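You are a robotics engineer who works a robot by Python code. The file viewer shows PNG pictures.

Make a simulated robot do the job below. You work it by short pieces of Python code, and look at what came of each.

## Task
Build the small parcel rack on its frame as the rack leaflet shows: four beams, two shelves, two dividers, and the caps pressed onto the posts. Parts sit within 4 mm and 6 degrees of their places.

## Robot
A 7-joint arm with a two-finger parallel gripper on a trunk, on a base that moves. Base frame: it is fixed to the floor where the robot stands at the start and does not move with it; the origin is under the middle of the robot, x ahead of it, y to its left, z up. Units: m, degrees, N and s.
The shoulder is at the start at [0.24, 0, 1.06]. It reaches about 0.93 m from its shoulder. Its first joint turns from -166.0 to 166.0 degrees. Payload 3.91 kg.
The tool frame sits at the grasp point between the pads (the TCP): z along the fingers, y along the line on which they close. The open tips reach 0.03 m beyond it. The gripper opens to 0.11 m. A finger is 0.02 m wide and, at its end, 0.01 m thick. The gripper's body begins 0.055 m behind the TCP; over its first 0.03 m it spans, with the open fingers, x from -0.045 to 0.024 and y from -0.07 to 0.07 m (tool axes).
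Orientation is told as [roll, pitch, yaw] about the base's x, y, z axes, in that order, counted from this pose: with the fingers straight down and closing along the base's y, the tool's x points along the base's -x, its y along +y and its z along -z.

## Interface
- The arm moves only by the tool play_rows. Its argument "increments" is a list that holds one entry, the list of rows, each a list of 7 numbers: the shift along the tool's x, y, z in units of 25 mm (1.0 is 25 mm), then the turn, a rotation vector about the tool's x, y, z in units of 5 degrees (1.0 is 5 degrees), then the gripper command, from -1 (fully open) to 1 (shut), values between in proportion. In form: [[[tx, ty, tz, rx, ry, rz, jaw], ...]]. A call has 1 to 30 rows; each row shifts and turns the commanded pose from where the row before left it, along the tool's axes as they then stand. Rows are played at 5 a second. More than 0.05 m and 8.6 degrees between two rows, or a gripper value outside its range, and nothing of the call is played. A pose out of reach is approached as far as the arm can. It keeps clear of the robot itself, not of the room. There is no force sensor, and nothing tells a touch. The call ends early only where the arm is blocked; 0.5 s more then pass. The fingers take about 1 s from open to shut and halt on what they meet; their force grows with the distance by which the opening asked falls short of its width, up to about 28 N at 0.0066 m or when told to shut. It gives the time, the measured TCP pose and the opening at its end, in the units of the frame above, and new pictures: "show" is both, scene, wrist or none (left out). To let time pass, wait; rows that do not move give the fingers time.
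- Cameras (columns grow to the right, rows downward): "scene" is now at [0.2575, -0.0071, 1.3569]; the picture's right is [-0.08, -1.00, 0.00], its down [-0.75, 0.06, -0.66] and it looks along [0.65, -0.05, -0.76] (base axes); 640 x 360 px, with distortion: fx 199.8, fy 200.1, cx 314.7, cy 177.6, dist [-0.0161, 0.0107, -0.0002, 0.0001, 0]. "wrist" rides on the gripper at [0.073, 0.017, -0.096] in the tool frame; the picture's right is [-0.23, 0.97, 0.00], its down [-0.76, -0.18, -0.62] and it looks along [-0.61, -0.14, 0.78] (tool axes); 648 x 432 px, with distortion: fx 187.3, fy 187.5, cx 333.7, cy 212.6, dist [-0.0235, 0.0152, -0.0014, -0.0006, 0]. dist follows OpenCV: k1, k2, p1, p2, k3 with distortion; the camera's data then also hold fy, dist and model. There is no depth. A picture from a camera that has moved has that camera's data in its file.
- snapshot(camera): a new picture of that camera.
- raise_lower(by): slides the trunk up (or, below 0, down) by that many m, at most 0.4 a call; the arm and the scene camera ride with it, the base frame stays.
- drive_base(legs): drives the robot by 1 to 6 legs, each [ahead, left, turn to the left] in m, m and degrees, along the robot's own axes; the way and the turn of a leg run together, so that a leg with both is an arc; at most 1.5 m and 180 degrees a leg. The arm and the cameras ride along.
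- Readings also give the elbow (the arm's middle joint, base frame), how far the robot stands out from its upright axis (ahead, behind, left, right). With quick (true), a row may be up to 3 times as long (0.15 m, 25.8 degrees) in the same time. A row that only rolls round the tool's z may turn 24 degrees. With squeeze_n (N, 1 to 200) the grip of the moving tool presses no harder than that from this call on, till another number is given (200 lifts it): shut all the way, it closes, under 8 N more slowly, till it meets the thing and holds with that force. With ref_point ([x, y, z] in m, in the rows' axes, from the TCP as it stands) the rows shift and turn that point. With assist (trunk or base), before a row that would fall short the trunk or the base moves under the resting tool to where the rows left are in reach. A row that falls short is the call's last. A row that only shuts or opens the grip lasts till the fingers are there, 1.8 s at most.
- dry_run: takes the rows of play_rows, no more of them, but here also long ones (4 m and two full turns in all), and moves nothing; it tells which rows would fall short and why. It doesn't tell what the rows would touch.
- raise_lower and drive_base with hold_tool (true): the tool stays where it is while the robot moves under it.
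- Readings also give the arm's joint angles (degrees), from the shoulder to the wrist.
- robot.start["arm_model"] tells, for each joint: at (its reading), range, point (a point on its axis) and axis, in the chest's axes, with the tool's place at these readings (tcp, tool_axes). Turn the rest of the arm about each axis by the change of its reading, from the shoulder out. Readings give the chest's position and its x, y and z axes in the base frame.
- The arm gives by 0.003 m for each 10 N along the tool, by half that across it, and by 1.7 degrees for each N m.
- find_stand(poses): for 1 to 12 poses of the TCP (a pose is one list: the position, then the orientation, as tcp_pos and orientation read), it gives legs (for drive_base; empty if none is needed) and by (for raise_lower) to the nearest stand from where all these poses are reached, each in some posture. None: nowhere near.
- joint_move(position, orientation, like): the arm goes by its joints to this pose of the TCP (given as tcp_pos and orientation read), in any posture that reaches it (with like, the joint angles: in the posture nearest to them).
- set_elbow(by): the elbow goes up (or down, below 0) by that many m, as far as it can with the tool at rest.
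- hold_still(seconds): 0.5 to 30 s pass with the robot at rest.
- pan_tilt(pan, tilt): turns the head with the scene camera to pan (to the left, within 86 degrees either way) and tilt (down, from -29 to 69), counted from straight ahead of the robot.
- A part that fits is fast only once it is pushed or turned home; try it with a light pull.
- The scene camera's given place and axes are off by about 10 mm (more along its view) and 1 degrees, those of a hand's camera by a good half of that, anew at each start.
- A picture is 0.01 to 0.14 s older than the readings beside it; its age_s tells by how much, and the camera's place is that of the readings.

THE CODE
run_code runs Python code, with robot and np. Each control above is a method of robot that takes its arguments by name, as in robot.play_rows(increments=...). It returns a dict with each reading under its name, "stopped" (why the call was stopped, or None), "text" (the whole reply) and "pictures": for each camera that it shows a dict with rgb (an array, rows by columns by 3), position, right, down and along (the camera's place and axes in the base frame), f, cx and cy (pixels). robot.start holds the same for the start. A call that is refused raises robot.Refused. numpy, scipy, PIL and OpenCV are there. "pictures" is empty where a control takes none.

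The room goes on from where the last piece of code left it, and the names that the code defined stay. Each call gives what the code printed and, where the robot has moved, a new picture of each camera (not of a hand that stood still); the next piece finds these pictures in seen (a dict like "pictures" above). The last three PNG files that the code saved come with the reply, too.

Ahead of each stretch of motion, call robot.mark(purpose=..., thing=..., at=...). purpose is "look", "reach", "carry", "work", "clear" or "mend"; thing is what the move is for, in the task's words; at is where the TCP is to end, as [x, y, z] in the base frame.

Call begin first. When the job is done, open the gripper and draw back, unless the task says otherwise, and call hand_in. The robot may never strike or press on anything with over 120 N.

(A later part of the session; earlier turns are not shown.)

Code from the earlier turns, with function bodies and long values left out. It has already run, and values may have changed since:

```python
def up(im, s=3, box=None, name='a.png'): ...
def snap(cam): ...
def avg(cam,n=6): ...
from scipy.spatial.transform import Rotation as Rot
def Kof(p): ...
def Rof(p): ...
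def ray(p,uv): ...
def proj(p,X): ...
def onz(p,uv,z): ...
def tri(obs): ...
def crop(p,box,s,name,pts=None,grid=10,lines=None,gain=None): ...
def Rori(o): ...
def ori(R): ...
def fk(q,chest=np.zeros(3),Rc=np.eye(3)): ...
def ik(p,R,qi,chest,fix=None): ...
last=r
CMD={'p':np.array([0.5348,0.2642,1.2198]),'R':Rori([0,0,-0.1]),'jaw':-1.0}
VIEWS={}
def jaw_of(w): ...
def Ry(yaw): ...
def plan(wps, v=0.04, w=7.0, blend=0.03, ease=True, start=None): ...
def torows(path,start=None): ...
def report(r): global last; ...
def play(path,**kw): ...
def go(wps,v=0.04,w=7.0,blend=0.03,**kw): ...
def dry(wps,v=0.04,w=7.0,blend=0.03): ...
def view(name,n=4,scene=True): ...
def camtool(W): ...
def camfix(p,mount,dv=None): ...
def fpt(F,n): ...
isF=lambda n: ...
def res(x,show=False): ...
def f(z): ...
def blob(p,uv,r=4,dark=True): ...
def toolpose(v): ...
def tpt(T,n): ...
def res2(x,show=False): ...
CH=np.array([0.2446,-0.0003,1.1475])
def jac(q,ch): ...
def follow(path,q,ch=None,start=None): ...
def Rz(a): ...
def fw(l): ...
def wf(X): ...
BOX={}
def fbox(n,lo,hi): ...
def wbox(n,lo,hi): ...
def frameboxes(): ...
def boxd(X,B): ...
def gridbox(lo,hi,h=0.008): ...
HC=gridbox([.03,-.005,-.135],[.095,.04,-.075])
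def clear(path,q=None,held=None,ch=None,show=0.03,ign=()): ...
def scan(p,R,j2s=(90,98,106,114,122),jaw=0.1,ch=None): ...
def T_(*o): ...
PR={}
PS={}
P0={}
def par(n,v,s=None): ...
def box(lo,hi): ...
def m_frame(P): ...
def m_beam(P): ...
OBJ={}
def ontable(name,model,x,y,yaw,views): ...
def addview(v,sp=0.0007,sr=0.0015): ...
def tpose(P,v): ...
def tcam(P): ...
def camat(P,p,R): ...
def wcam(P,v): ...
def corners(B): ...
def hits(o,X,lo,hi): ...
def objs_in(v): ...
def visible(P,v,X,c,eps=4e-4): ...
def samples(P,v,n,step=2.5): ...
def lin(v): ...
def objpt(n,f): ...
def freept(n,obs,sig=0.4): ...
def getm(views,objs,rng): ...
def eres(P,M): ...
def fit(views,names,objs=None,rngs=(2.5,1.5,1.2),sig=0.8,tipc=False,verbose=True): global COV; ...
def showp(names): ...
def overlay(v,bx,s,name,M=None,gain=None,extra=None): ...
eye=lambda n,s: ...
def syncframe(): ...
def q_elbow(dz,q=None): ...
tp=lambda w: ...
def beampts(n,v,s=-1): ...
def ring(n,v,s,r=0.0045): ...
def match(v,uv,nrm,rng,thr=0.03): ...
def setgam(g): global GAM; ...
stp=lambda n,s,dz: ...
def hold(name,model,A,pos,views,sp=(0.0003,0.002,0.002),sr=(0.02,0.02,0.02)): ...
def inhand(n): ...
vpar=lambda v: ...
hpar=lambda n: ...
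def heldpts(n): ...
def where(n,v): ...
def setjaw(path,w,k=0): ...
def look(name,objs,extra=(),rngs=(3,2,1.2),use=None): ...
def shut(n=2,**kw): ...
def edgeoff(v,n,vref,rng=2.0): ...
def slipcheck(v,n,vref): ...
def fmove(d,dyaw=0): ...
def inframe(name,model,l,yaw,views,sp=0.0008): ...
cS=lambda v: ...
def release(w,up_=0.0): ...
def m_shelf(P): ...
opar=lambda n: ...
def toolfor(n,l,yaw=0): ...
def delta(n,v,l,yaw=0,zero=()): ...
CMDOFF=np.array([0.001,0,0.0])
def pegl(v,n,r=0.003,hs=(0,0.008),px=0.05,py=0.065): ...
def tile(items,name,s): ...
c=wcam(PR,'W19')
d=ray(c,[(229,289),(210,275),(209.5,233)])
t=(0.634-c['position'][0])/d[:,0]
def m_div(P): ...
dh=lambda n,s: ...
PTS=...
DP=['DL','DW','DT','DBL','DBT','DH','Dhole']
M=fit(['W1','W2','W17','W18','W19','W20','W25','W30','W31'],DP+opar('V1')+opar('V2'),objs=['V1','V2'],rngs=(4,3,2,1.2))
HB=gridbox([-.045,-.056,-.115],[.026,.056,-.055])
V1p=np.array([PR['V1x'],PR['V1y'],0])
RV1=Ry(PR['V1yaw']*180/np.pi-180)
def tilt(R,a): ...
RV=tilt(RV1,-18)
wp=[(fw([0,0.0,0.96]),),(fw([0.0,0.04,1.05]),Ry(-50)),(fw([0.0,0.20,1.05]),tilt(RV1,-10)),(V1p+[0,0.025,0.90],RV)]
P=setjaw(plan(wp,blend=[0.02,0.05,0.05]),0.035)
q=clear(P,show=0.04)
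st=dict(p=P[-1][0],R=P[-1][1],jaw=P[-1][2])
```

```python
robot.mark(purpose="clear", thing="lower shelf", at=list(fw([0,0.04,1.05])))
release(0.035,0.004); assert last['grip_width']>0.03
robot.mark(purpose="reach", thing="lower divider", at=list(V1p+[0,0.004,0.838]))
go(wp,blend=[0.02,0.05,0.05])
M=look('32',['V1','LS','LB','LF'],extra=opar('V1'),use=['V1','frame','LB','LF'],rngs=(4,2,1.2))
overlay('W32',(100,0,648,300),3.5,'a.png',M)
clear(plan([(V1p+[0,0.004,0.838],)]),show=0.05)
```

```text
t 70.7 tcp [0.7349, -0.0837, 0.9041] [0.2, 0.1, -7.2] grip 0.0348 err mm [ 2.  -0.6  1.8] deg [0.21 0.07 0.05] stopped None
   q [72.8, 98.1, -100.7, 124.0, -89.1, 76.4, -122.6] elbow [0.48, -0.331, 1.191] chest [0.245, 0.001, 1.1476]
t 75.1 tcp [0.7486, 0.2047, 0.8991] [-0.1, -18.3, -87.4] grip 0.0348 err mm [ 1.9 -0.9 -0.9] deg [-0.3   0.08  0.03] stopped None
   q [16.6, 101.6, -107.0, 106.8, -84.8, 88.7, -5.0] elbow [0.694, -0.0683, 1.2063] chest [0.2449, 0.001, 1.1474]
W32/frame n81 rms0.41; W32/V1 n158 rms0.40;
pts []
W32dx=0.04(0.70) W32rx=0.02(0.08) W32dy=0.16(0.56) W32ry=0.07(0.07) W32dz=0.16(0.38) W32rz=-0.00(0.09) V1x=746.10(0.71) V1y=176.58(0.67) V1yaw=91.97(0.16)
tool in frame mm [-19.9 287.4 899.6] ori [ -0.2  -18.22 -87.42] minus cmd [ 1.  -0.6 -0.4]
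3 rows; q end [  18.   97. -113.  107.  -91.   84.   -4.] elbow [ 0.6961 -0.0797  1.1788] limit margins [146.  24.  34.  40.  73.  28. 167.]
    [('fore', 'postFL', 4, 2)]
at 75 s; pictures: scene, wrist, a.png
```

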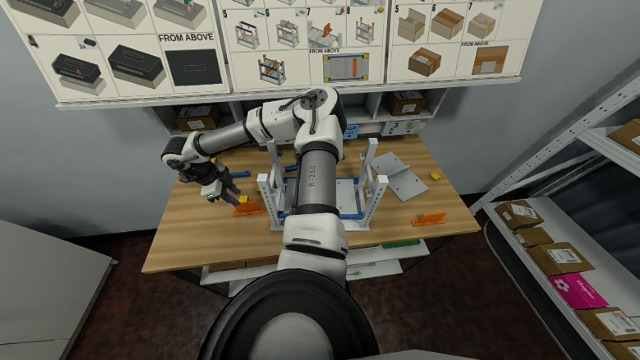

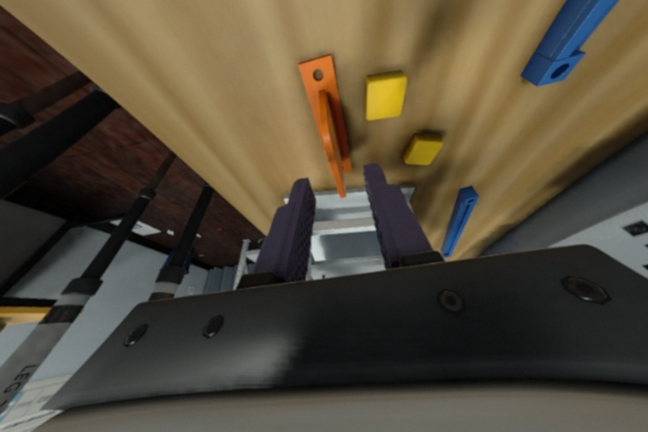

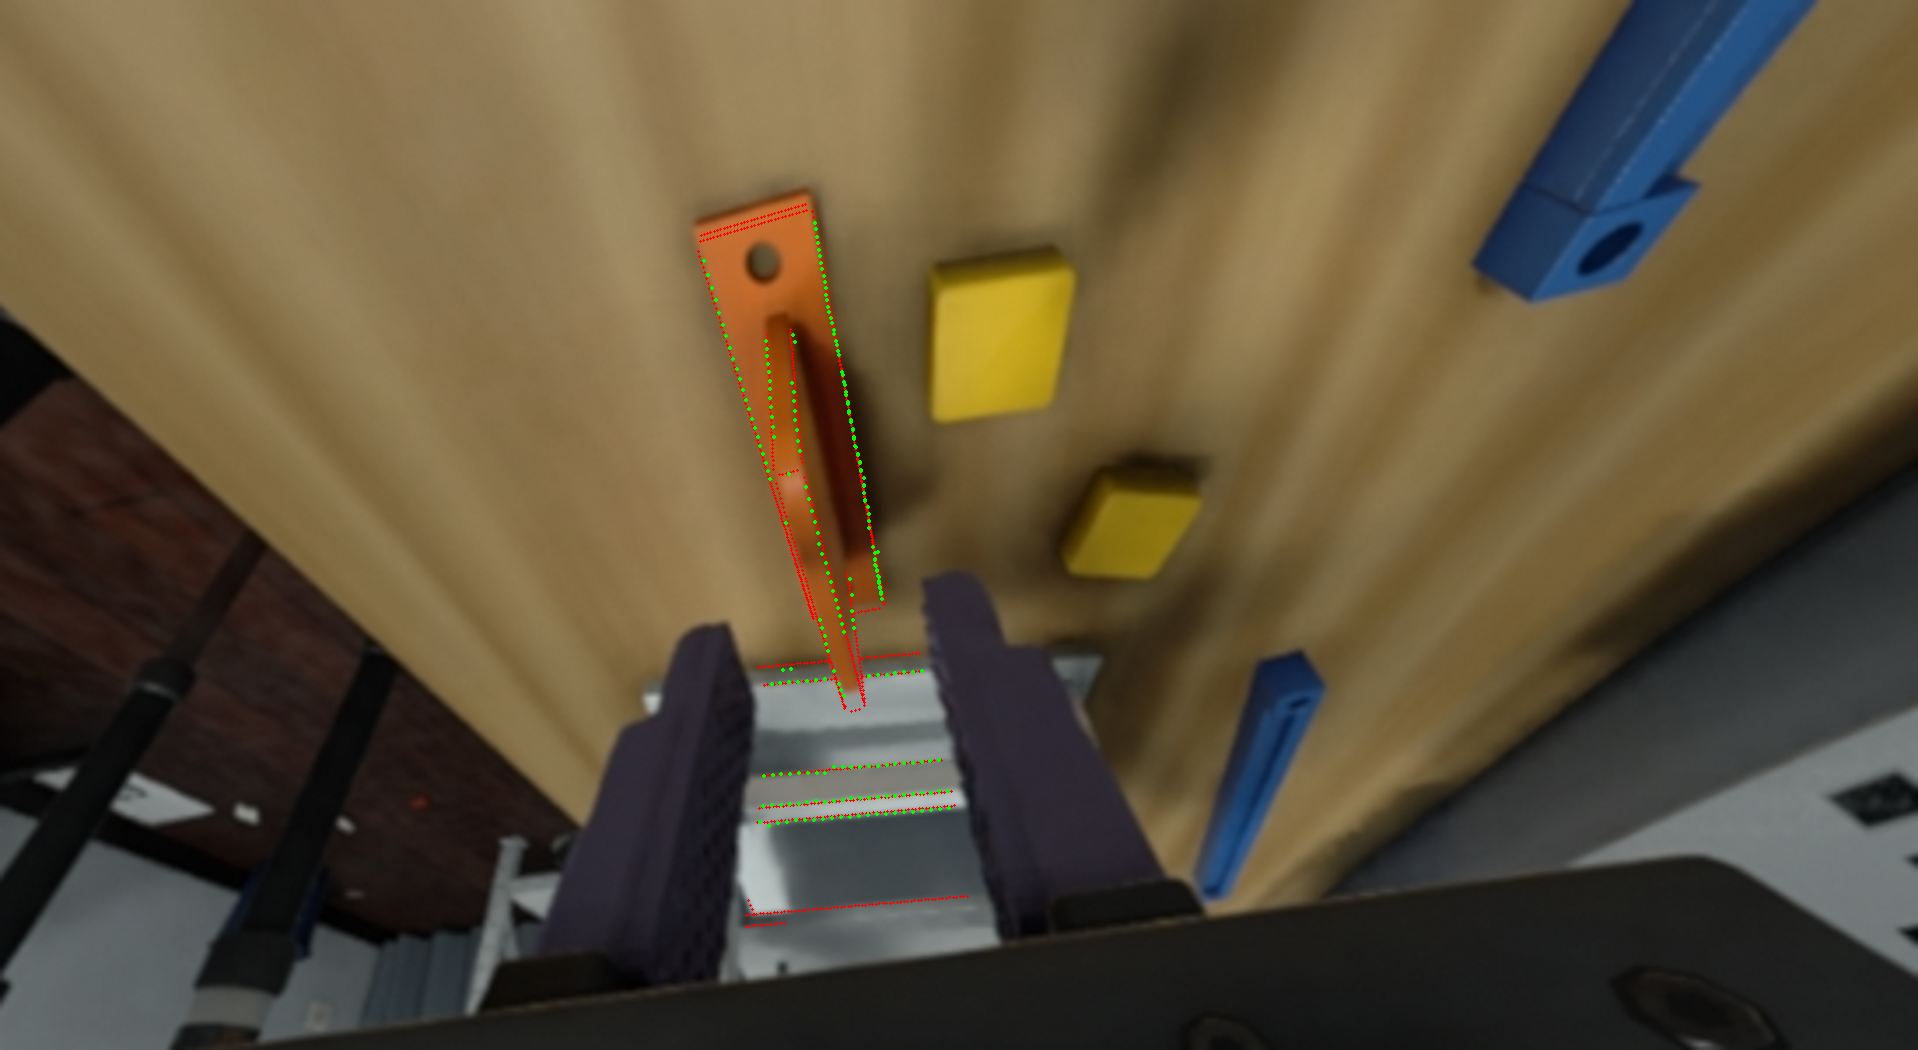

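```python
_samples=samples
def samples(P,v,n,step=2.5):
    S,uv,nr=_samples(P,v,n,step); k=OBJ[n].get('keep') or KEEP.get(OBJ[n]['model'])
    if k and len(S):
        C=corners(OBJ[n]['model'](P)); b,i,j=S[:,:3].astype(int).T; t=S[:,3:]; m=k(P,C[b,i]*(1-t)+C[b,j]*t); return S[m],uv[m],nr[m]
    return S,uv,nr
KEEP={m_div:lambda P,Y:~((Y[:,2]>P['DH']-0.018)&(np.abs(Y[:,0])>P['DBL']/2-0.018))}
def ringfit(v,n,loc,r,guess=None):
    p,R=OBJ[n]['pose'](PR,v); c=wcam(PR,v); t=np.linspace(0,2*np.pi,32,endpoint=False)
    c0=proj(c,p+R@np.array(loc))[0]; U=proj(c,p+(np.array(loc)+r*np.c_[np.cos(t),np.sin(t),0*t])@R.T)-c0
    T=np.roll(U,-1,0)-np.roll(U,1,0); N=np.c_[T[:,1],-T[:,0]]/np.linalg.norm(T,axis=1,keepdims=True)
    ce=np.array(c0 if guess is None else guess,float); s=1.0
    for rng in (2,1.5,1):
        off,ok,g=match(v,ce+s*U,N,rng); A=np.c_[N,(U*N).sum(1)][ok]; x=np.linalg.lstsq(A,off[ok],rcond=None)[0]; ce+=x[:2]; s+=x[2]
    print('ring',v,n,np.round(ce,2),'pred',np.round(c0,2),'dia mm',round(2000*r*s,2),'n',ok.sum()); return tuple(ce)
PR['V1y']=0.1806
PTS[:]=[q for q in PTS if not(q[0] in('W30','W31') and q[3]==.7) and not (q[0]=='W19' and q[2]==(234.4,168.2))]
PTS+=[('W32',dh('V1',1),ringfit('W32','V1',[.05,0,.0035],.004,(317.7,74.5)),.2),('W19',dh('V2',1),ringfit('W19','V2',[.05,0,.0035],.004,(234.4,168.2)),.3),('W31',dh('V1',-1),ringfit('W31','V1',[-.05,0,.0035],.004,(585.5,63)),.5)]
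M=fit(['W1','W2','W17','W18','W19','W25','W31','W32'],DP+opar('V1')+opar('V2')+vpar('W32'),objs=['V1','V2'],rngs=(3,2,1.2)); showp(DP+opar('V1')+opar('V2')+vpar('W32'))
overlay('W32',(280,45,400,210),7,'a.png',M)
```

```text
ring W32 V1 [317.6  74.8] pred [317.04  73.07] dia mm 7.88 n 32
ring W19 V2 [234.62 168.46] pred [232.81 168.89] dia mm 7.74 n 32
ring W31 V1 [585.18  62.87] pred [587.06  61.68] dia mm 7.63 n 32
W1/V1 n7 rms0.33; W2/V1 n64 rms0.35; W17/V2 n11 rms0.22; W18/V2 n54 rms0.21; W19/V2 n56 rms0.22; W25/V1 n61 rms0.30; W31/V1 n69 rms0.25; W32/V1 n123 rms0.34;
pts []
DL=119.54(0.49) DW=25.71(0.20) DT=3.48(0.30) DBL=79.63(0.43) DBT=5.46(0.11) DH=63.74(0.96) Dhole=50.06(0.19) V1x=746.40(0.11) V1y=179.49(0.27) V1yaw=91.99(0.12) V2x=633.48(0.32) V2y=-464.34(0.21) V2yaw=90.11(0.38) W32dx=0.12(0.21) W32rx=0.00(0.08) W32dy=0.31(0.42) W32ry=0.03(0.08) W32dz=-0.03(0.60) W32rz=0.02(0.08)
at 75 s; pictures: a.png
```

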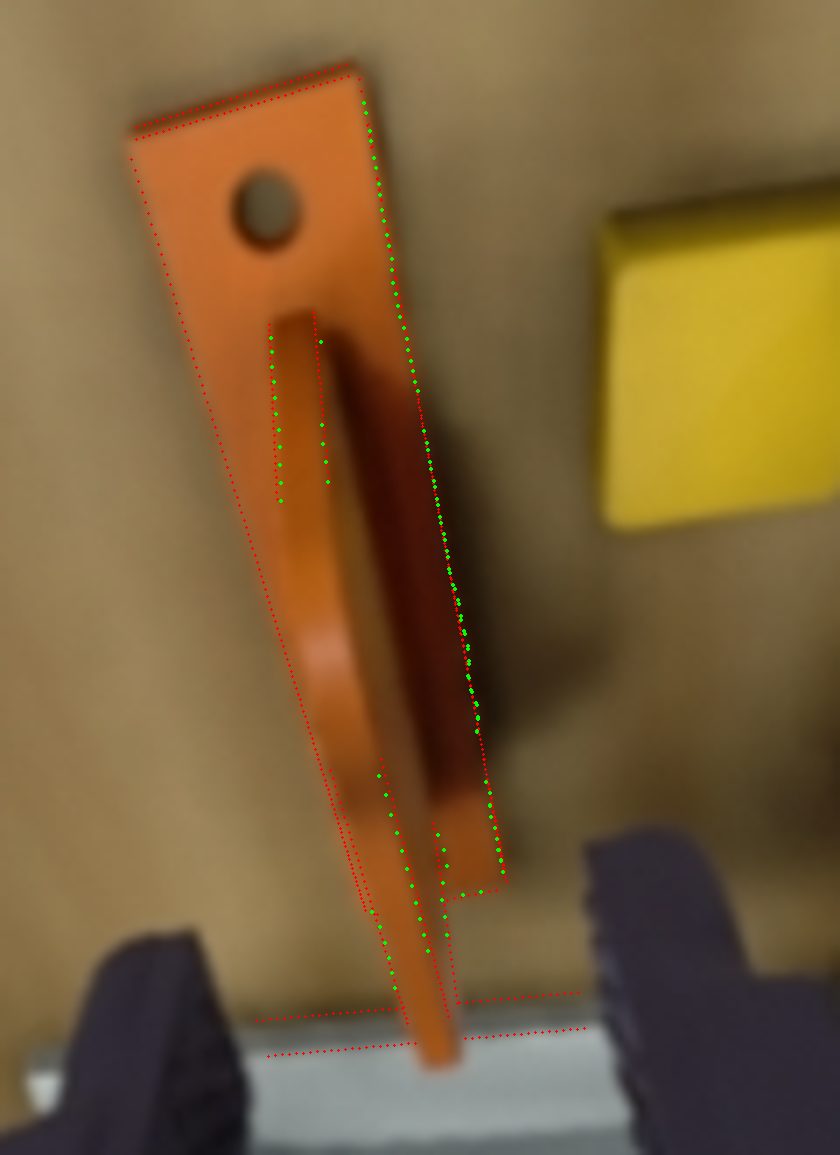

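```python
import inspect
print({k:round(v,5) for k,v in PR.items() if not k.startswith('W')})
crop(VIEWS['W32'],(0,0,648,432),2,'a.png',grid=0); crop(VIEWS['S32'],(120,40,520,330),3.2,'b.png',grid=0)
```

```text
{'mx': -0.00205, 'my': 0.00012, 'mz': 0.0195, 'mrx': 0.00765, 'mry': -0.00313, 'mrz': 0.00205, 'df': 0.001, 'fx': 0.73203, 'fy': -0.08272, 'fyaw': -0.12365, 'a': 0.14962, 'b': 0.0699, 'w': 0.02344, 'zt': 1.054, 'ba': 0.17129, 'bb': 0.09144, 'zb': 0.79051, 'ztab': 0.78103, 'z1': 0.8487, 'z2': 0.99189, 'bl': 0.01726, 'bw': 0.02021, 'bt': 0.00632, 'brw': 0.01164, 'brh': 0.01419, 'zr1': 0.83679, 'zr2': 0.96657, 'BL': 0.27163, 'BW': 0.01772, 'BH': 0.02049, 'Bstep': 0.00603, 'Bwall': 0.0077, 'Bend': 0.01557, 'Beye': 0.1282, 'thw': 0.00969, 'thy': 0.0558, 'tz': 0.03002, 'Cx': 0.88208, 'Cy': -0.08913, 'Cyaw': -0.02722, 'Dx': 0.95182, 'Dy': -0.09028, 'Dyaw': 0.17675, 'netx': 0.99022, 'nety': -0.15692, 'netz': 0.8973, 'btnx': 0.98995, 'btny': 0.03144, 'btnz': 0.93332, 'eBx': 0.68984, 'eBy': -0.31332, 'eBz': 0.80063, 'HCx': -0.00024, 'HCrx': -0.00883, 'HCy': 8e-05, 'HCry': 0.00182, 'HCz': 0.03322, 'HCrz': 0.00344, 'C2x': 0.84417, 'C2y': -0.09552, 'C2yaw': -0.10248, 'HC2x': -0.00042, 'HC2rx': -0.00718, 'HC2y': 0.00016, 'HC2ry': 0.00173, 'HC2z': 0.03046, 'HC2rz': 0.0036, 'HC3x': -0.00042, 'HC3rx': -0.00589, 'HC3y': -0.00021, 'HC3ry': 0.04705, 'HC3z': 0.03266, 'HC3rz': 0.01111, 'LBx': 0.07, 'LBy': 0.0005, 'LBz': 0.8487, 'LByaw': 0.0, 'Bx': 0.69195, 'By': -0.4412, 'Byaw': 3.15479, 'SL': 0.23721, 'SW': 0.13929, 'ST': 0.00465, 'RL': 0.11841, 'RT': 0.0112, 'RH': 0.03137, 'S2x': 0.85676, 'S2y': -0.42824, 'S2yaw': -1.22682, 'S1x': 0.74224, 'S1y': 0.3523, 'S1yaw': -1.52884, 'HBx': -0.00115, 'HBrx': -0.00083, 'HBy': 0.00022, 'HBry': -0.00203, 'HBz': 0.03155, 'HBrz': -0.00647, 'LFx':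 -0.07, 'LFy': 0.0005, 'LFz': 0.8487, 'LFyaw': 3.14159, 'HSx': 0.0019, 'HSrx': 0.00056, 'HSy': -0.00021, 'HSry': 0.00016, 'HSz': 0.03857, 'HSrz': 0.00195, 'LSx': 0.0003, 'LSy': 0.0003, 'LSz': 0.8646, 'LSyaw': -0.00175, 'DL': 0.11954, 'DW': 0.02571, 'DT': 0.00348, 'DBL': 0.07963, 'DBT': 0.00546, 'DH': 0.06374, 'Dhole': 0.05006, 'V2x': 0.63348, 'V2y': -0.46434, 'V2yaw': 1.57266, 'V1x': 0.7464, 'V1y': 0.17949, 'V1yaw': 1.60551}
at 75 s; pictures: a.png, b.png
```

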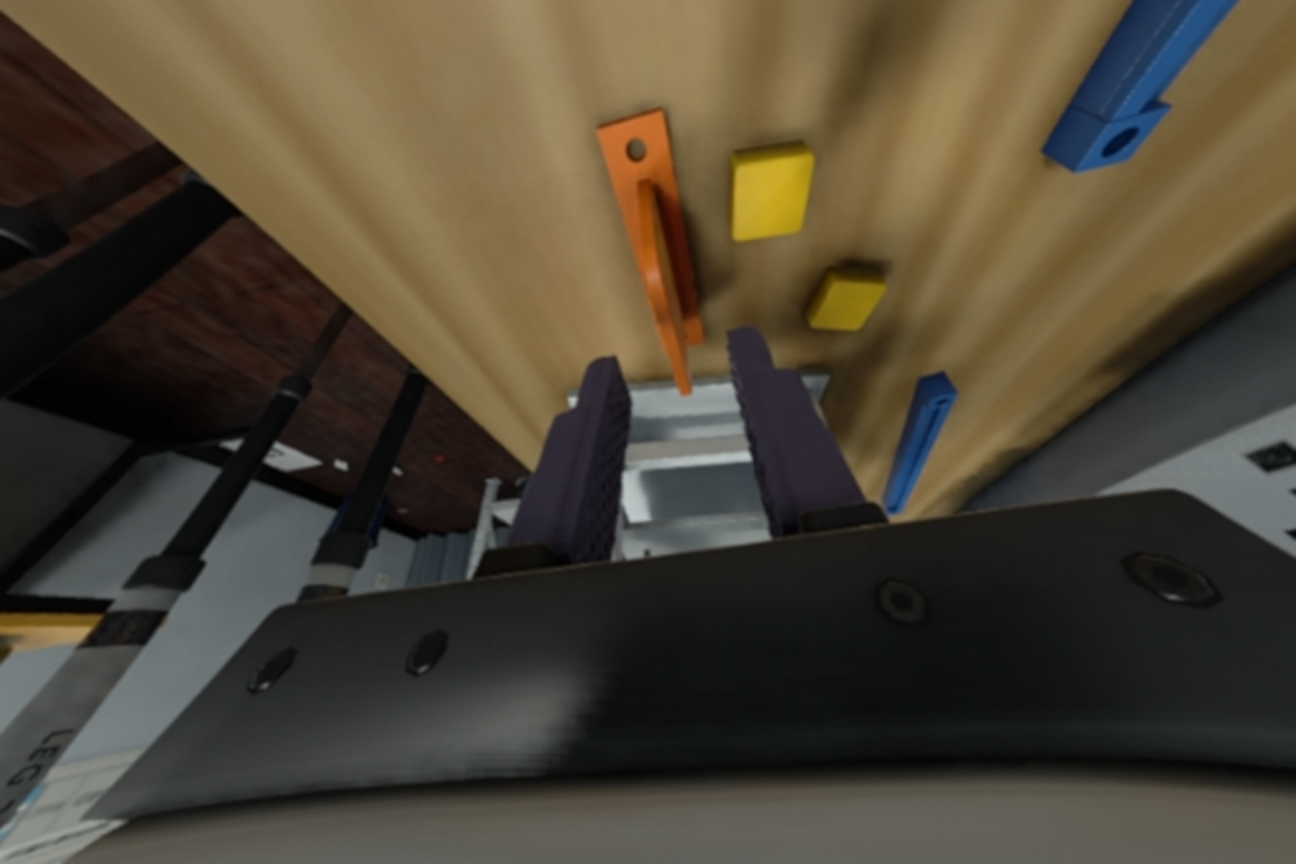

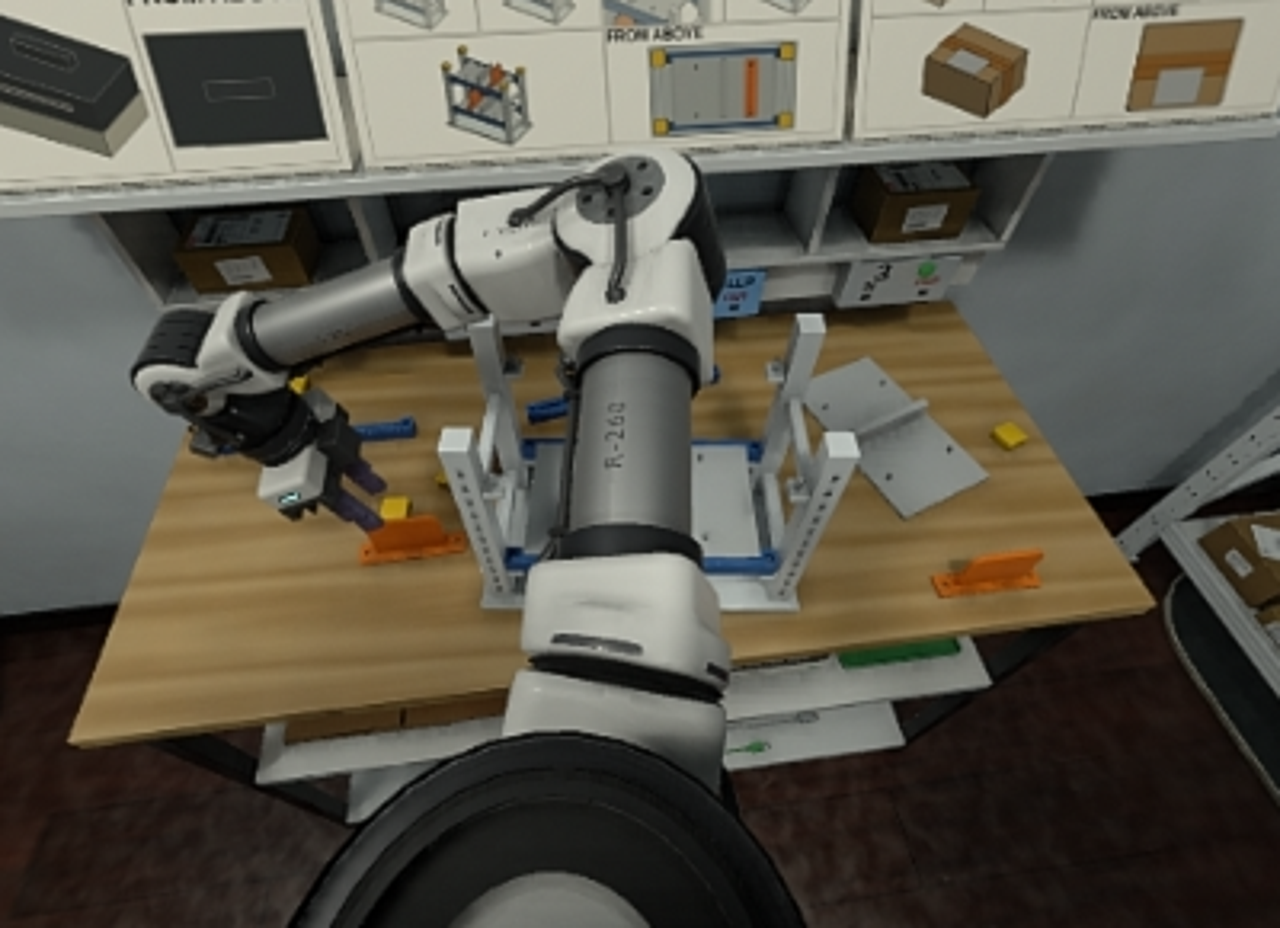

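```python
V1p=np.array([PR['V1x'],PR['V1y'],0]); yv=np.degrees(PR['V1yaw'])-180; RV=tilt(Ry(yv),-18); print(V1p,yv)
G=V1p+np.array([0,0.004,0.838])-CMDOFF
path=plan([(G,RV)],v=0.025)
for dz in (0,0.04,0.07,0.09):
    q=q_elbow(dz); print(dz,np.round(q)); qe=clear(path,q,show=0.04)
print(PR['DH'],PR['ztab']+PR['DH'])
# tip lowest corner
print((G+RV@np.array([[.01,0,.03],[-.01,0,.03]]).T.T[0]),(G+RV@np.array([-.01,0,.03])))
```

```text
[0.7464 0.1795 0.    ] -88.01102696151159
0 [  17.  102. -107.  107.  -85.   89.   -5.]
4 rows; q end [  18.   97. -113.  107.  -91.   84.   -4.] elbow [ 0.6958 -0.0808  1.1789] limit margins [146.  23.  34.  39.  73.  27. 167.]
    [('fore', 'postFL', 3, 3)]
0.04 [  14.  109. -113.  107.  -79.   81.   -6.]
4 rows; q end [  15.  104. -119.  107.  -85.   76.   -4.] elbow [ 0.6942 -0.0601  1.2181] limit margins [149.  16.  28.  39.  79.  35. 167.]
    [('fore', 'postFL', 20, 3)]
0.07 [  11.  114. -119.  107.  -74.   75.   -8.]
4 rows; q end [  11.  109. -125.  107.  -81.   70.   -5.] elbow [ 0.6899 -0.0395  1.2476] limit margins [153.  10.  22.  39.  83.  41. 165.]
    [('fore', 'postFL', 33, 3)]
0.09 [   8.  118. -123.  107.  -70.   71.   -9.]
4 rows; q end [   8.  113. -129.  107.  -77.   66.   -6.] elbow [ 0.6851 -0.0226  1.2673] limit margins [155.   7.  18.  39.  87.  45. 164.]
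    []
0.06374214358185648 0.8447723226546682
[0.7454 0.1837 0.8064] [0.7461 0.1647 0.8126]
at 75 s; pictures: none, as the robot has not moved
```

```python
Rv1=Rz(PR['V1yaw']); Av=RV.T@Rv1; hv=RV.T@(V1p+[0,0,PR['ztab']]-(G+CMDOFF)); print(Av,hv)
for yw in (0,180):
    Rt=Rz(PR['fyaw']+np.radians(yw))@Av.T; pt=fw([0,0.065,0.8692])-Rt@hv; print(yw,ori(Rt),pt)
Rt=Rz(PR['fyaw']+np.radians(180))@Av.T; pt=fw([0,0.065,0.8692])-Rt@hv
scan(pt,Rt,jaw=jaw_of(0.025))
print(HB.min(0),HB.max(0),HC.min(0),HC.max(0))
```

```text
[[ 0.9511 -0.     -0.309 ]
 [-0.     -1.      0.    ]
 [-0.309   0.     -0.9511]] [ 0.0138 -0.0001  0.0554]
0 [ -0.     -18.     172.9155] [ 0.744  -0.0188  0.9262]
180 [  0.     -18.      -7.0845] [ 0.7361 -0.0176  0.9262]
1 rows; q end [  70.   90.  -95.  137. -111.   82. -104.] elbow [ 0.5004 -0.3267  1.1445] limit margins [94. 34. 52. 10. 53. 33. 68.]
    [('body', 'upbrFL', 5, 0), ('cam', 'upbrFL', 11, 0), ('body', 'postFL', 17, 0), ('fing', 'shelfL', 18, 0), ('wrist', 'upbrFL', 23, 0), ('body', 'braceL', 23, 0), ('wrist', 'postFL', 29, 0), ('fing', 'upbrFL', 32, 0), ('cam', 'postFL', 33, 0), ('fing', 'ribL', 36, 0), ('body', 'upbrBL', 36, 0), ('body', 'postBL', 40, 0), ('cam', 'braceL', 42, 0)]
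1 rows; q end [  69.   98.  -98.  137. -108.   74. -101.] elbow [ 0.5044 -0.3216  1.1926] limit margins [95. 26. 49. 10. 56. 41. 71.]
    [('body', 'upbrFL', 5, 0), ('cam', 'upbrFL', 11, 0), ('body', 'postFL', 17, 0), ('fing', 'shelfL', 18, 0), ('wrist', 'upbrFL', 23, 0), ('body', 'braceL', 23, 0), ('wrist', 'postFL', 29, 0), ('fing', 'upbrFL', 32, 0), ('cam', 'postFL', 33, 0), ('fing', 'ribL', 36, 0), ('body', 'upbrBL', 36, 0), ('body', 'postBL', 40, 0), ('cam', 'braceL', 42, 0)]
1 rows; q end [  68.  106. -102.  137. -106.   67.  -99.] elbow [ 0.5086 -0.3091  1.2399] limit margins [96. 18. 45. 10. 58. 48. 73.]
    [('body', 'upbrFL', 5, 0), ('cam', 'upbrFL', 11, 0), ('body', 'postFL', 17, 0), ('fing', 'shelfL', 18, 0), ('wrist', 'upbrFL', 23, 0), ('body', 'braceL', 23, 0), ('wrist', 'postFL', 29, 0), ('fing', 'upbrFL', 32, 0), ('cam', 'postFL', 33, 0), ('fing', 'ribL', 36, 0), ('body', 'upbrBL', 36, 0), ('body', 'postBL', 40, 0), ('cam', 'braceL', 42, 0)]
1 rows; q end [  66.  114. -106.  137. -104.   59.  -96.] elbow [ 0.5128 -0.2893  1.2852] limit margins [98. 10. 41. 10. 60. 56. 76.]
    [('body', 'upbrFL', 5, 0), ('cam', 'upbrFL', 11, 0), ('body', 'postFL', 17, 0), ('fing', 'shelfL', 18, 0), ('wrist', 'upbrFL', 23, 0), ('body', 'braceL', 23, 0), ('wrist', 'postFL', 29, 0), ('fing', 'upbrFL', 32, 0), ('cam', 'postFL', 33, 0), ('fing', 'ribL', 36, 0), ('body', 'upbrBL', 36, 0), ('body', 'postBL', 40, 0), ('cam', 'braceL', 42, 0)]
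1 rows; q end [  63.  122. -110.  137. -102.   50.  -94.] elbow [ 0.517  -0.2621  1.3279] limit margins [101.   2.  37.  10.  62.  65.  78.]
    [('body', 'upbrFL', 5, 0), ('cam', 'upbrFL', 11, 0), ('body', 'postFL', 17, 0), ('fing', 'shelfL', 18, 0), ('wrist', 'upbrFL', 23, 0), ('body', 'braceL', 23, 0), ('wrist', 'postFL', 29, 0), ('fing', 'upbrFL', 32, 0), ('cam', 'postFL', 33, 0), ('fing', 'ribL', 36, 0), ('body', 'upbrBL', 36, 0), ('body', 'postBL', 40, 0), ('cam', 'braceL', 42, 0)]
[-0.045 -0.056 -0.115] [ 0.026  0.056 -0.055] [ 0.03  -0.005 -0.135] [ 0.095  0.04  -0.075]
at 75 s; pictures: none, as the robot has not moved
```

```python
for tl,off in ((-18,-0.006),(-14,0.0),(-14,-0.004),(-12,0.0)):
    RV=tilt(Ry(yv),tl); G=V1p+np.array([0,off,0.838])-CMDOFF
    print('==',tl,off); clear(plan([(G,RV)],v=0.025),q_elbow(0.07),show=0.045)
    Av=RV.T@Rv1; hv=RV.T@(V1p+[0,0,PR['ztab']]-(G+CMDOFF))
    Rt=Rz(PR['fyaw']+np.radians(180))@Av.T; pt=fw([0,0.065,0.8692])-Rt@hv
    q,e=ik(pt,Rt,np.array([69,98,-98,137,-108,74,-101.]),CH,(1,100))
    clear(plan([(pt,Rt)],v=0.01,start=dict(p=pt+[0,0,0.16],R=Rt,jaw=jaw_of(0.025))),q,show=0.03)
```

```text
== -18 -0.006
4 rows; q end [  13.  110. -125.  109.  -81.   70.   -5.] elbow [ 0.6882 -0.0473  1.25  ] limit margins [151.  10.  22.  38.  83.  41. 165.]
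    [('fore', 'postFL', 30, 3)]
17 rows; q end [  68.  101.  -99.  135. -107.   71. -102.] elbow [ 0.5094 -0.3164  1.2083] limit margins [92. 14. 48. 12. 57. 34. 62.]
    [('cam', 'upbrFL', 11, 15), ('body', 'upbrFL', 14, 16), ('fing', 'shelfL', 18, 16), ('body', 'postFL', 18, 13), ('body', 'braceL', 23, 16), ('body', 'upbrBL', 26, 16), ('wrist', 'upbrFL', 26, 16)]
== -14 0.0
4 rows; q end [  15.  109. -124.  109.  -82.   67.   -6.] elbow [ 0.6869 -0.0585  1.2489] limit margins [149.  10.  23.  38.  82.  42. 165.]
    [('fore', 'postFL', 26, 3)]
17 rows; q end [  68.  101.  -99.  134. -102.   73. -104.] elbow [ 0.5118 -0.3152  1.2081] limit margins [92. 14. 48. 13. 62. 32. 60.]
    [('cam', 'upbrFL', 11, 16), ('body', 'upbrFL', 14, 16), ('fing', 'shelfL', 18, 16), ('body', 'postFL', 18, 13), ('body', 'braceL', 23, 16), ('body', 'upbrBL', 28, 15), ('wrist', 'upbrFL', 28, 16)]
== -14 -0.004
4 rows; q end [  15.  110. -124.  110.  -82.   67.   -6.] elbow [ 0.686  -0.0616  1.2498] limit margins [149.  10.  23.  37.  82.  42. 165.]
    [('fore', 'postFL', 24, 3)]
17 rows; q end [  67.  101.  -99.  133. -102.   73. -104.] elbow [ 0.5133 -0.3144  1.208 ] limit margins [93. 14. 48. 14. 62. 32. 60.]
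    [('cam', 'upbrFL', 11, 15), ('fing', 'shelfL', 18, 16), ('body', 'upbrFL', 18, 16), ('body', 'postFL', 19, 13), ('body', 'braceL', 23, 16), ('body', 'upbrBL', 24, 15), ('body', 'postBL', 29, 9), ('wrist', 'upbrFL', 30, 16)]
== -12 0.0
4 rows; q end [  16.  109. -123.  110.  -82.   65.   -6.] elbow [ 0.6855 -0.0665  1.2487] limit margins [148.  10.  24.  37.  82.  42. 165.]
    [('fore', 'postFL', 23, 3)]
17 rows; q end [  67.  100.  -98.  133. -100.   73. -105.] elbow [ 0.5143 -0.3139  1.208 ] limit margins [93. 14. 49. 14. 64. 31. 59.]
    [('cam', 'upbrFL', 11, 16), ('body', 'upbrFL', 17, 16), ('fing', 'shelfL', 18, 16), ('body', 'postFL', 19, 14), ('body', 'braceL', 23, 16), ('body', 'upbrBL', 25, 15)]
at 75 s; pictures: none, as the robot has not moved
```

```python
RV=tilt(Ry(yv),-18); G=V1p+np.array([0,-0.006,0.838])-CMDOFF
robot.mark(purpose='reach',thing='lower divider',at=(G+CMDOFF).round(4).tolist())
report(robot.set_elbow(by=0.07))
path=plan([(G,RV)],v=0.022); clear(path,show=0.04)
play(path)
M=look('33',['V1'],extra=opar('V1'),use=['V1'])
p,R=tpose(PR,'W33'); print('divider in tool',R.T@(OBJ['V1']['pose'](PR,'W33')[0]-p))
overlay('W33',(230,40,430,300),4,'a.png',M)
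```

```text
t 76.0 tcp [0.7473, 0.2042, 0.8995] [0.0, -18.1, -87.4] grip 0.0348 err mm [ 0.6 -1.4 -0.5] deg [-0.1  -0.    0.07] stopped None
   q [10.7, 114.9, -119.5, 106.9, -73.9, 74.6, -7.7] elbow [0.6774, -0.0317, 1.2811] chest [0.2447, 0.0011, 1.1475]
5 rows; q end [  12.  110. -125.  109.  -81.   69.   -5.] elbow [ 0.6877 -0.0452  1.2526] limit margins [152.  10.  22.  38.  83.  41. 165.]
    [('fore', 'postFL', 31, 4)]
t 77.4 tcp [0.7463, 0.1722, 0.838] [-0.3, -18.1, -87.8] grip 0.0348 err mm [ 0.9 -1.3  0. ] deg [-0.11  0.28  0.12] stopped None
   q [15.5, 105.4, -120.1, 108.3, -84.7, 75.2, -4.9] elbow [0.692, -0.0665, 1.2282] chest [0.2442, 0.0001, 1.1452]
W33/V1 n237 rms0.36;
pts []
W33dx=0.07(0.70) W33rx=-0.02(0.08) W33dy=0.01(0.70) W33ry=-0.06(0.06) W33dz=0.19(0.29) W33rz=0.00(0.09) V1x=746.77(0.70) V1y=178.94(0.74) V1yaw=92.06(0.11)
tool in frame mm [-17.1 255.5 838.8] ori [ -0.18 -18.16 -87.86] minus cmd [ 1.1 -0.6  0.8]
divider in tool [0.0237 0.0006 0.0531]
at 77 s; pictures: scene, wrist, a.png
```

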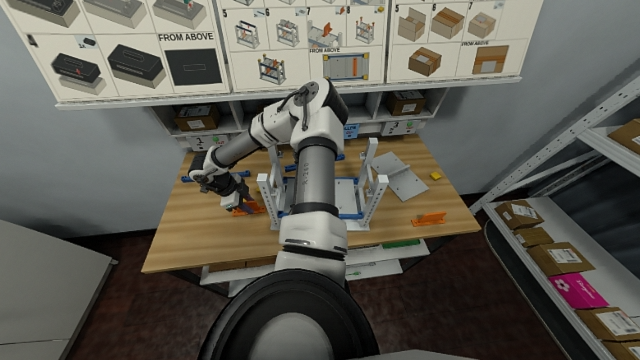

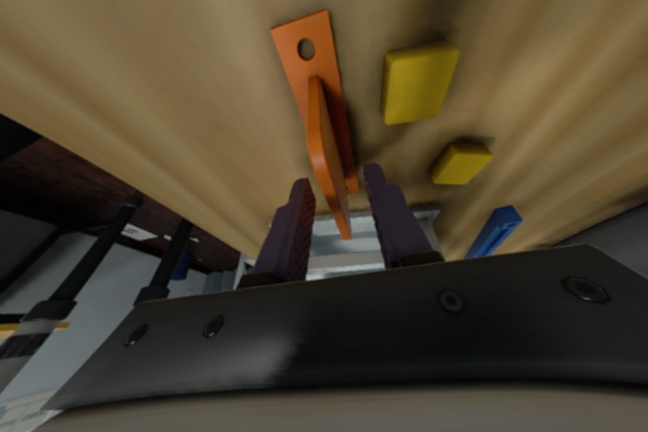

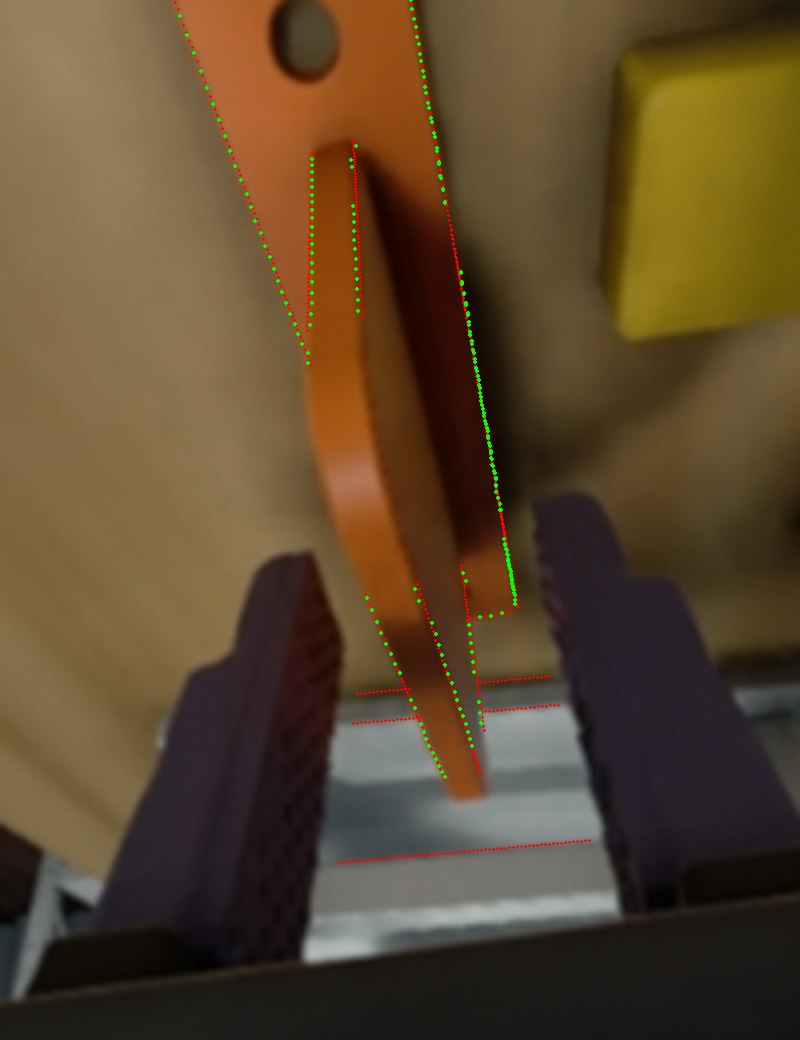

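```python
p33,R33=tpose(PR,'W33'); pv,Rv=OBJ['V1']['pose'](PR,'W33')
shut(3)
robot.mark(purpose='carry',thing='lower divider',at=fw([0.006,0.065,0.926]).round(4).tolist())
go([(CMD['p']+[0,0,0.045],None)],v=0.015)
assert 0.002<last['grip_width']<0.008
h=R33.T@(pv-p33); h[1]=0
hold('HV','x' and m_div,tilt(np.eye(3),-18).T@Ry(0).T@Rz(np.pi),h,[])
print(OBJ['HV']['A'],R33.T@Rv)
M=look('34',['HV'],extra=hpar('HV'),use=['HV'])
overlay('W34',(230,0,430,260),4,'a.png',M)
```

```text
t 78.8 tcp [0.7463, 0.1721, 0.838] [-0.3, -18.1, -87.8] grip 0.0052 err mm [ 0.9 -1.4  0. ] deg [-0.11  0.28  0.12] stopped None
   q [15.5, 105.4, -120.1, 108.4, -84.8, 75.2, -4.8] elbow [0.6931, -0.0628, 1.2241] chest [0.2442, 0.0001, 1.1451]
t 80.0 tcp [0.7476, 0.1739, 0.8843] [-0.2, -18.1, -87.8] grip 0.0052 err mm [2.2 0.4 1.3] deg [-0.11  0.19  0.15] stopped None
   q [17.4, 109.7, -115.9, 110.0, -80.5, 77.9, -6.5] elbow [0.6792, -0.075, 1.2528] chest [0.2441, 0.0, 1.1452]
[[ 0.9511  0.     -0.309 ]
 [ 0.     -1.      0.    ]
 [-0.309  -0.     -0.9511]] [[ 0.9502  0.0014 -0.3116]
 [ 0.0006 -1.     -0.0029]
 [-0.3116  0.0026 -0.9502]]
W34/HV n172 rms0.38;
pts []
W34dx=-0.00(0.70) W34rx=-0.00(0.09) W34dy=-0.00(0.70) W34ry=0.00(0.09) W34dz=0.00(0.70) W34rz=-0.00(0.09) HVx=23.79(0.24) HVy=0.06(0.07) HVz=52.86(0.55) HVrx=-0.04(0.15) HVry=0.45(0.56) HVrz=0.37(0.11)
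tool in frame mm [-17.  256.1 883.9] ori [ -0.13 -18.12 -87.85] minus cmd [1.3 0.  0.9]
at 80 s; pictures: scene, wrist, a.png
```

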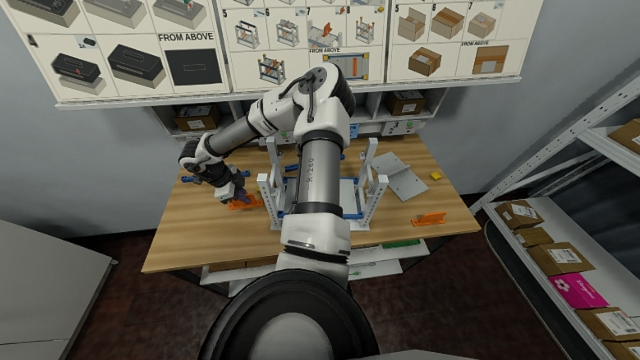

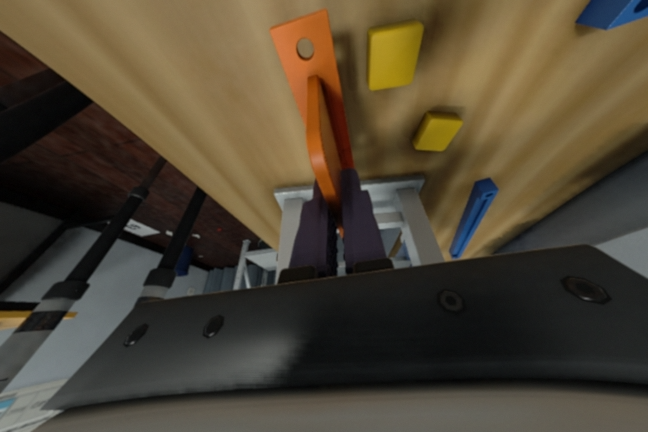

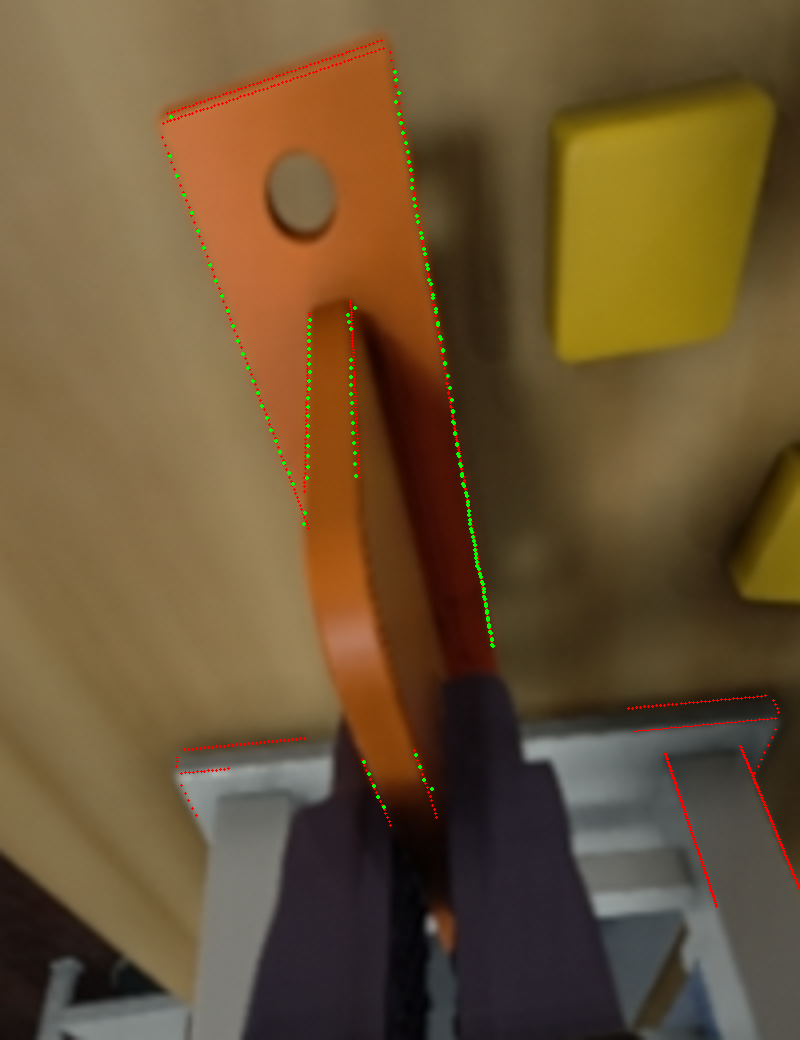

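```python
u=ringfit('W34','HV',[PR['Dhole'],0,PR['DT']],0.0039); PTS.append(('W34',dh('HV',1),np.array(u),0.2))
u3=ringfit('W33','V1',[PR['Dhole'],0,PR['DT']],0.0039)
P0['HVry']=0; PS['HVry']=0.004; PS['HVx']=0.001; PS['HVz']=0.0007
M=fit(['W34'],hpar('HV'),objs=['HV']); showp(hpar('HV'))
def toolfor2(n,l,yaw=0):
    hh,A=inhand(n); R=Rz(PR['fyaw']+np.radians(yaw))@A.T; return fw(l)-R@hh,R
pt,Rt=toolfor2('HV',[0.0003,0.0653,0.8692],180-0.1); print(wf(pt),ori(Rt))
lt=wf(pt)
Rm=lambda d:Rz(np.radians(d))@CMD['R']
wps=[(fw([-0.004,0.25,1.075]),Rm(-4)),(fw([0.004,0.13,1.08]),Rm(12)),(fw([lt[0],0.06,1.07]),Rt),(pt+[0,0,0.028]-CMDOFF,Rt)]
path=plan(wps,v=[0.04,0.035,0.035,0.03],w=7.5,blend=[0.05,0.03,0.025]); qe=clear(path,held=heldpts('HV'),show=0.035)
print(np.round(follow(path,last['joint angles'],CH))[::3])
```

```text
ring W34 HV [304.63  49.43] pred [305.16  50.32] dia mm 8.24 n 32
ring W33 V1 [305.66  49.58] pred [305.82  50.09] dia mm 8.15 n 32
W34/HV n175 rms0.38;
pts []
HVx=23.98(0.10) HVy=0.06(0.07) HVz=52.67(0.37) HVrx=-0.02(0.12) HVry=0.11(0.22) HVrz=0.37(0.10)
[0.0067 0.0654 0.9267] [ -0.1403 -18.1138  -6.7989]
22 rows; q end [  69.  104.  -96.  135. -102.   71. -103.] elbow [ 0.5036 -0.3134  1.2342] limit margins [91. -2. 33. 12. 62. 25. 62.]
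    [('held', 'postFL', 5, 11), ('cam', 'upbrFL', 15, 21), ('body', 'postFL', 17, 21), ('held', 'shelfL', 20, 21), ('held', 'upbrFL', 21, 14), ('body', 'upbrFL', 22, 21), ('held', 'beamLF', 28, 21), ('held', 'beamLB', 28, 21), ('body', 'postBL', 31, 21), ('held', 'postBL', 33, 6), ('cam', 'postFL', 33, 21), ('wrist', 'postFL', 33, 21)]
[[  19.  111. -114.  111.  -79.   79.   -7.]
 [  24.  121. -103.  109.  -67.   87.  -12.]
 [  39.  126.  -94.  114.  -66.   89.  -27.]
 [  53.  124.  -87.  122.  -73.   87.  -48.]
 [  61.  120.  -83.  128.  -79.   83.  -70.]
 [  69.  114.  -79.  131.  -83.   80.  -95.]
 [  72.  109.  -84.  134.  -90.   75. -108.]
 [  69.  104.  -96.  135. -102.   71. -103.]]
at 80 s; pictures: none, as the robot has not moved
```

```python
wps=[(fw([-0.008,0.255,1.125]),Rm(14)),(fw([lt[0],0.062,1.135]),Rz(np.radians(-14))@Rt),(fw([lt[0],0.0625,1.05]),Rt),(pt+[0,0,0.028]-CMDOFF,Rt)]
path=plan(wps,v=[0.04,0.04,0.035,0.025],w=7.5,blend=[0.05,0.05,0.0]); qe=clear(path,held=heldpts('HV'),show=0.035)
print(np.round(follow(path,last['joint angles'],CH))[::3])
print(robot.dry_run(increments=[torows(path)])['text'])
```

```text
21 rows; q end [  69.  100.  -94.  135. -104.   76. -104.] elbow [ 0.5036 -0.3199  1.2059] limit margins [93. -4. 33. 12. 60. 22. 64.]
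    [('cam', 'upbrFL', 15, 20), ('body', 'postFL', 17, 20), ('held', 'postFL', 18, 10), ('held', 'postBL', 19, 9), ('held', 'shelfL', 20, 20), ('body', 'upbrFL', 22, 20), ('held', 'beamLF', 28, 20), ('held', 'beamLB', 28, 20), ('body', 'postBL', 31, 20), ('cam', 'postFL', 33, 20), ('wrist', 'postFL', 33, 20)]
[[  18.  112. -114.  111.  -79.   79.   -8.]
 [  24.  121. -102.  111.  -70.   86.  -19.]
 [  32.  128.  -90.  110.  -65.   93.  -35.]
 [  50.  124.  -79.  119.  -71.   91.  -60.]
 [  65.  116.  -72.  126.  -76.   89.  -88.]
 [  71.  107.  -77.  132.  -86.   83. -107.]
 [  70.  102.  -88.  135.  -98.   78. -106.]]
every row is in reach
at 80 s; pictures: scene, wrist
```

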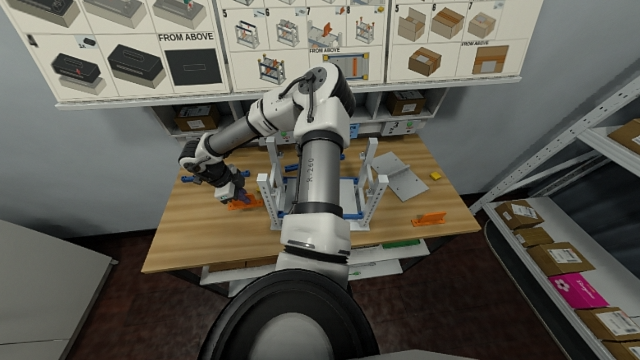

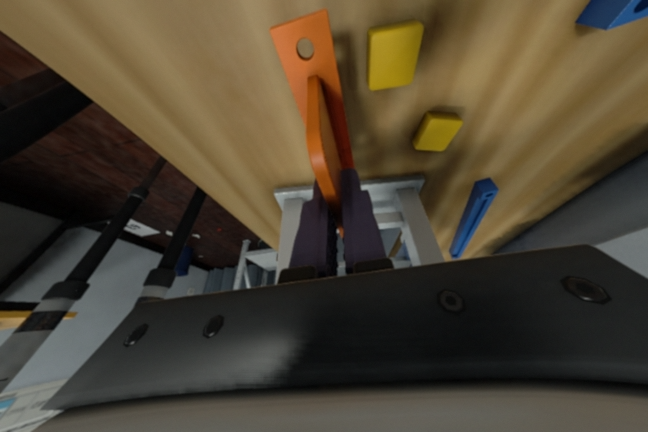

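```python
robot.mark(purpose='carry',thing='lower divider',at=pt.round(4).tolist())
play(path)
OBJ['LS']['views']
M=look('35',['HV','LS','LB','LF'],use=['frame','LS','LB','LF'])
slipcheck('W35','HV','W34'); where('HV','W35')
overlay('W35',(150,0,550,300),3,'a.png',M,extra=None)
crop(VIEWS['W35'],(250,10,370,130),8,'b.png',grid=10,lines=pegl('W35','LS'))
```

```text
t 84.5 tcp [0.7461, -0.0191, 0.9551] [0.1, -18.2, -6.9] grip 0.0052 err mm [ 0.3 -0.4  0.4] deg [ 0.22 -0.11 -0.03] stopped None
   q [69.5, 90.9, -89.8, 135.4, -106.6, 84.2, -106.3] elbow [0.5013, -0.3262, 1.1541] chest [0.2448, -0.001, 1.1461]
W35/frame n1102 rms0.44; W35/LB n37 rms0.11; W35/LF n91 rms0.16; W35/LS n262 rms0.43;
pts []
W35dx=-0.73(0.05) W35rx=-0.17(0.01) W35dy=0.03(0.05) W35ry=-0.04(0.03) W35dz=-0.72(0.03) W35rz=-0.11(0.02)
tool in frame mm [  5.7  65.  954.9] ori [ -0.11 -18.24  -6.92] minus cmd [-0.  -0.2  0.2]
  slip px (0, 0, 1) [0.13, 0.0, -0.05]
  slip px (0, 1, 3) [-2.56]
  slip px (0, 4, 5) [0.13, -0.01, -0.05]
  slip px (0, 6, 7) [-0.1, 0.13]
  slip px (1, 1, 5) [1.01]
  slip px (1, 3, 7) [-0.73]
  slip px (1, 6, 7) [0.03]
HV W35 in frame mm [ -0.6  65.  897.4] deg [ -0.03   0.12 179.79]
at 85 s; pictures: scene, wrist, a.png, b.png
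```

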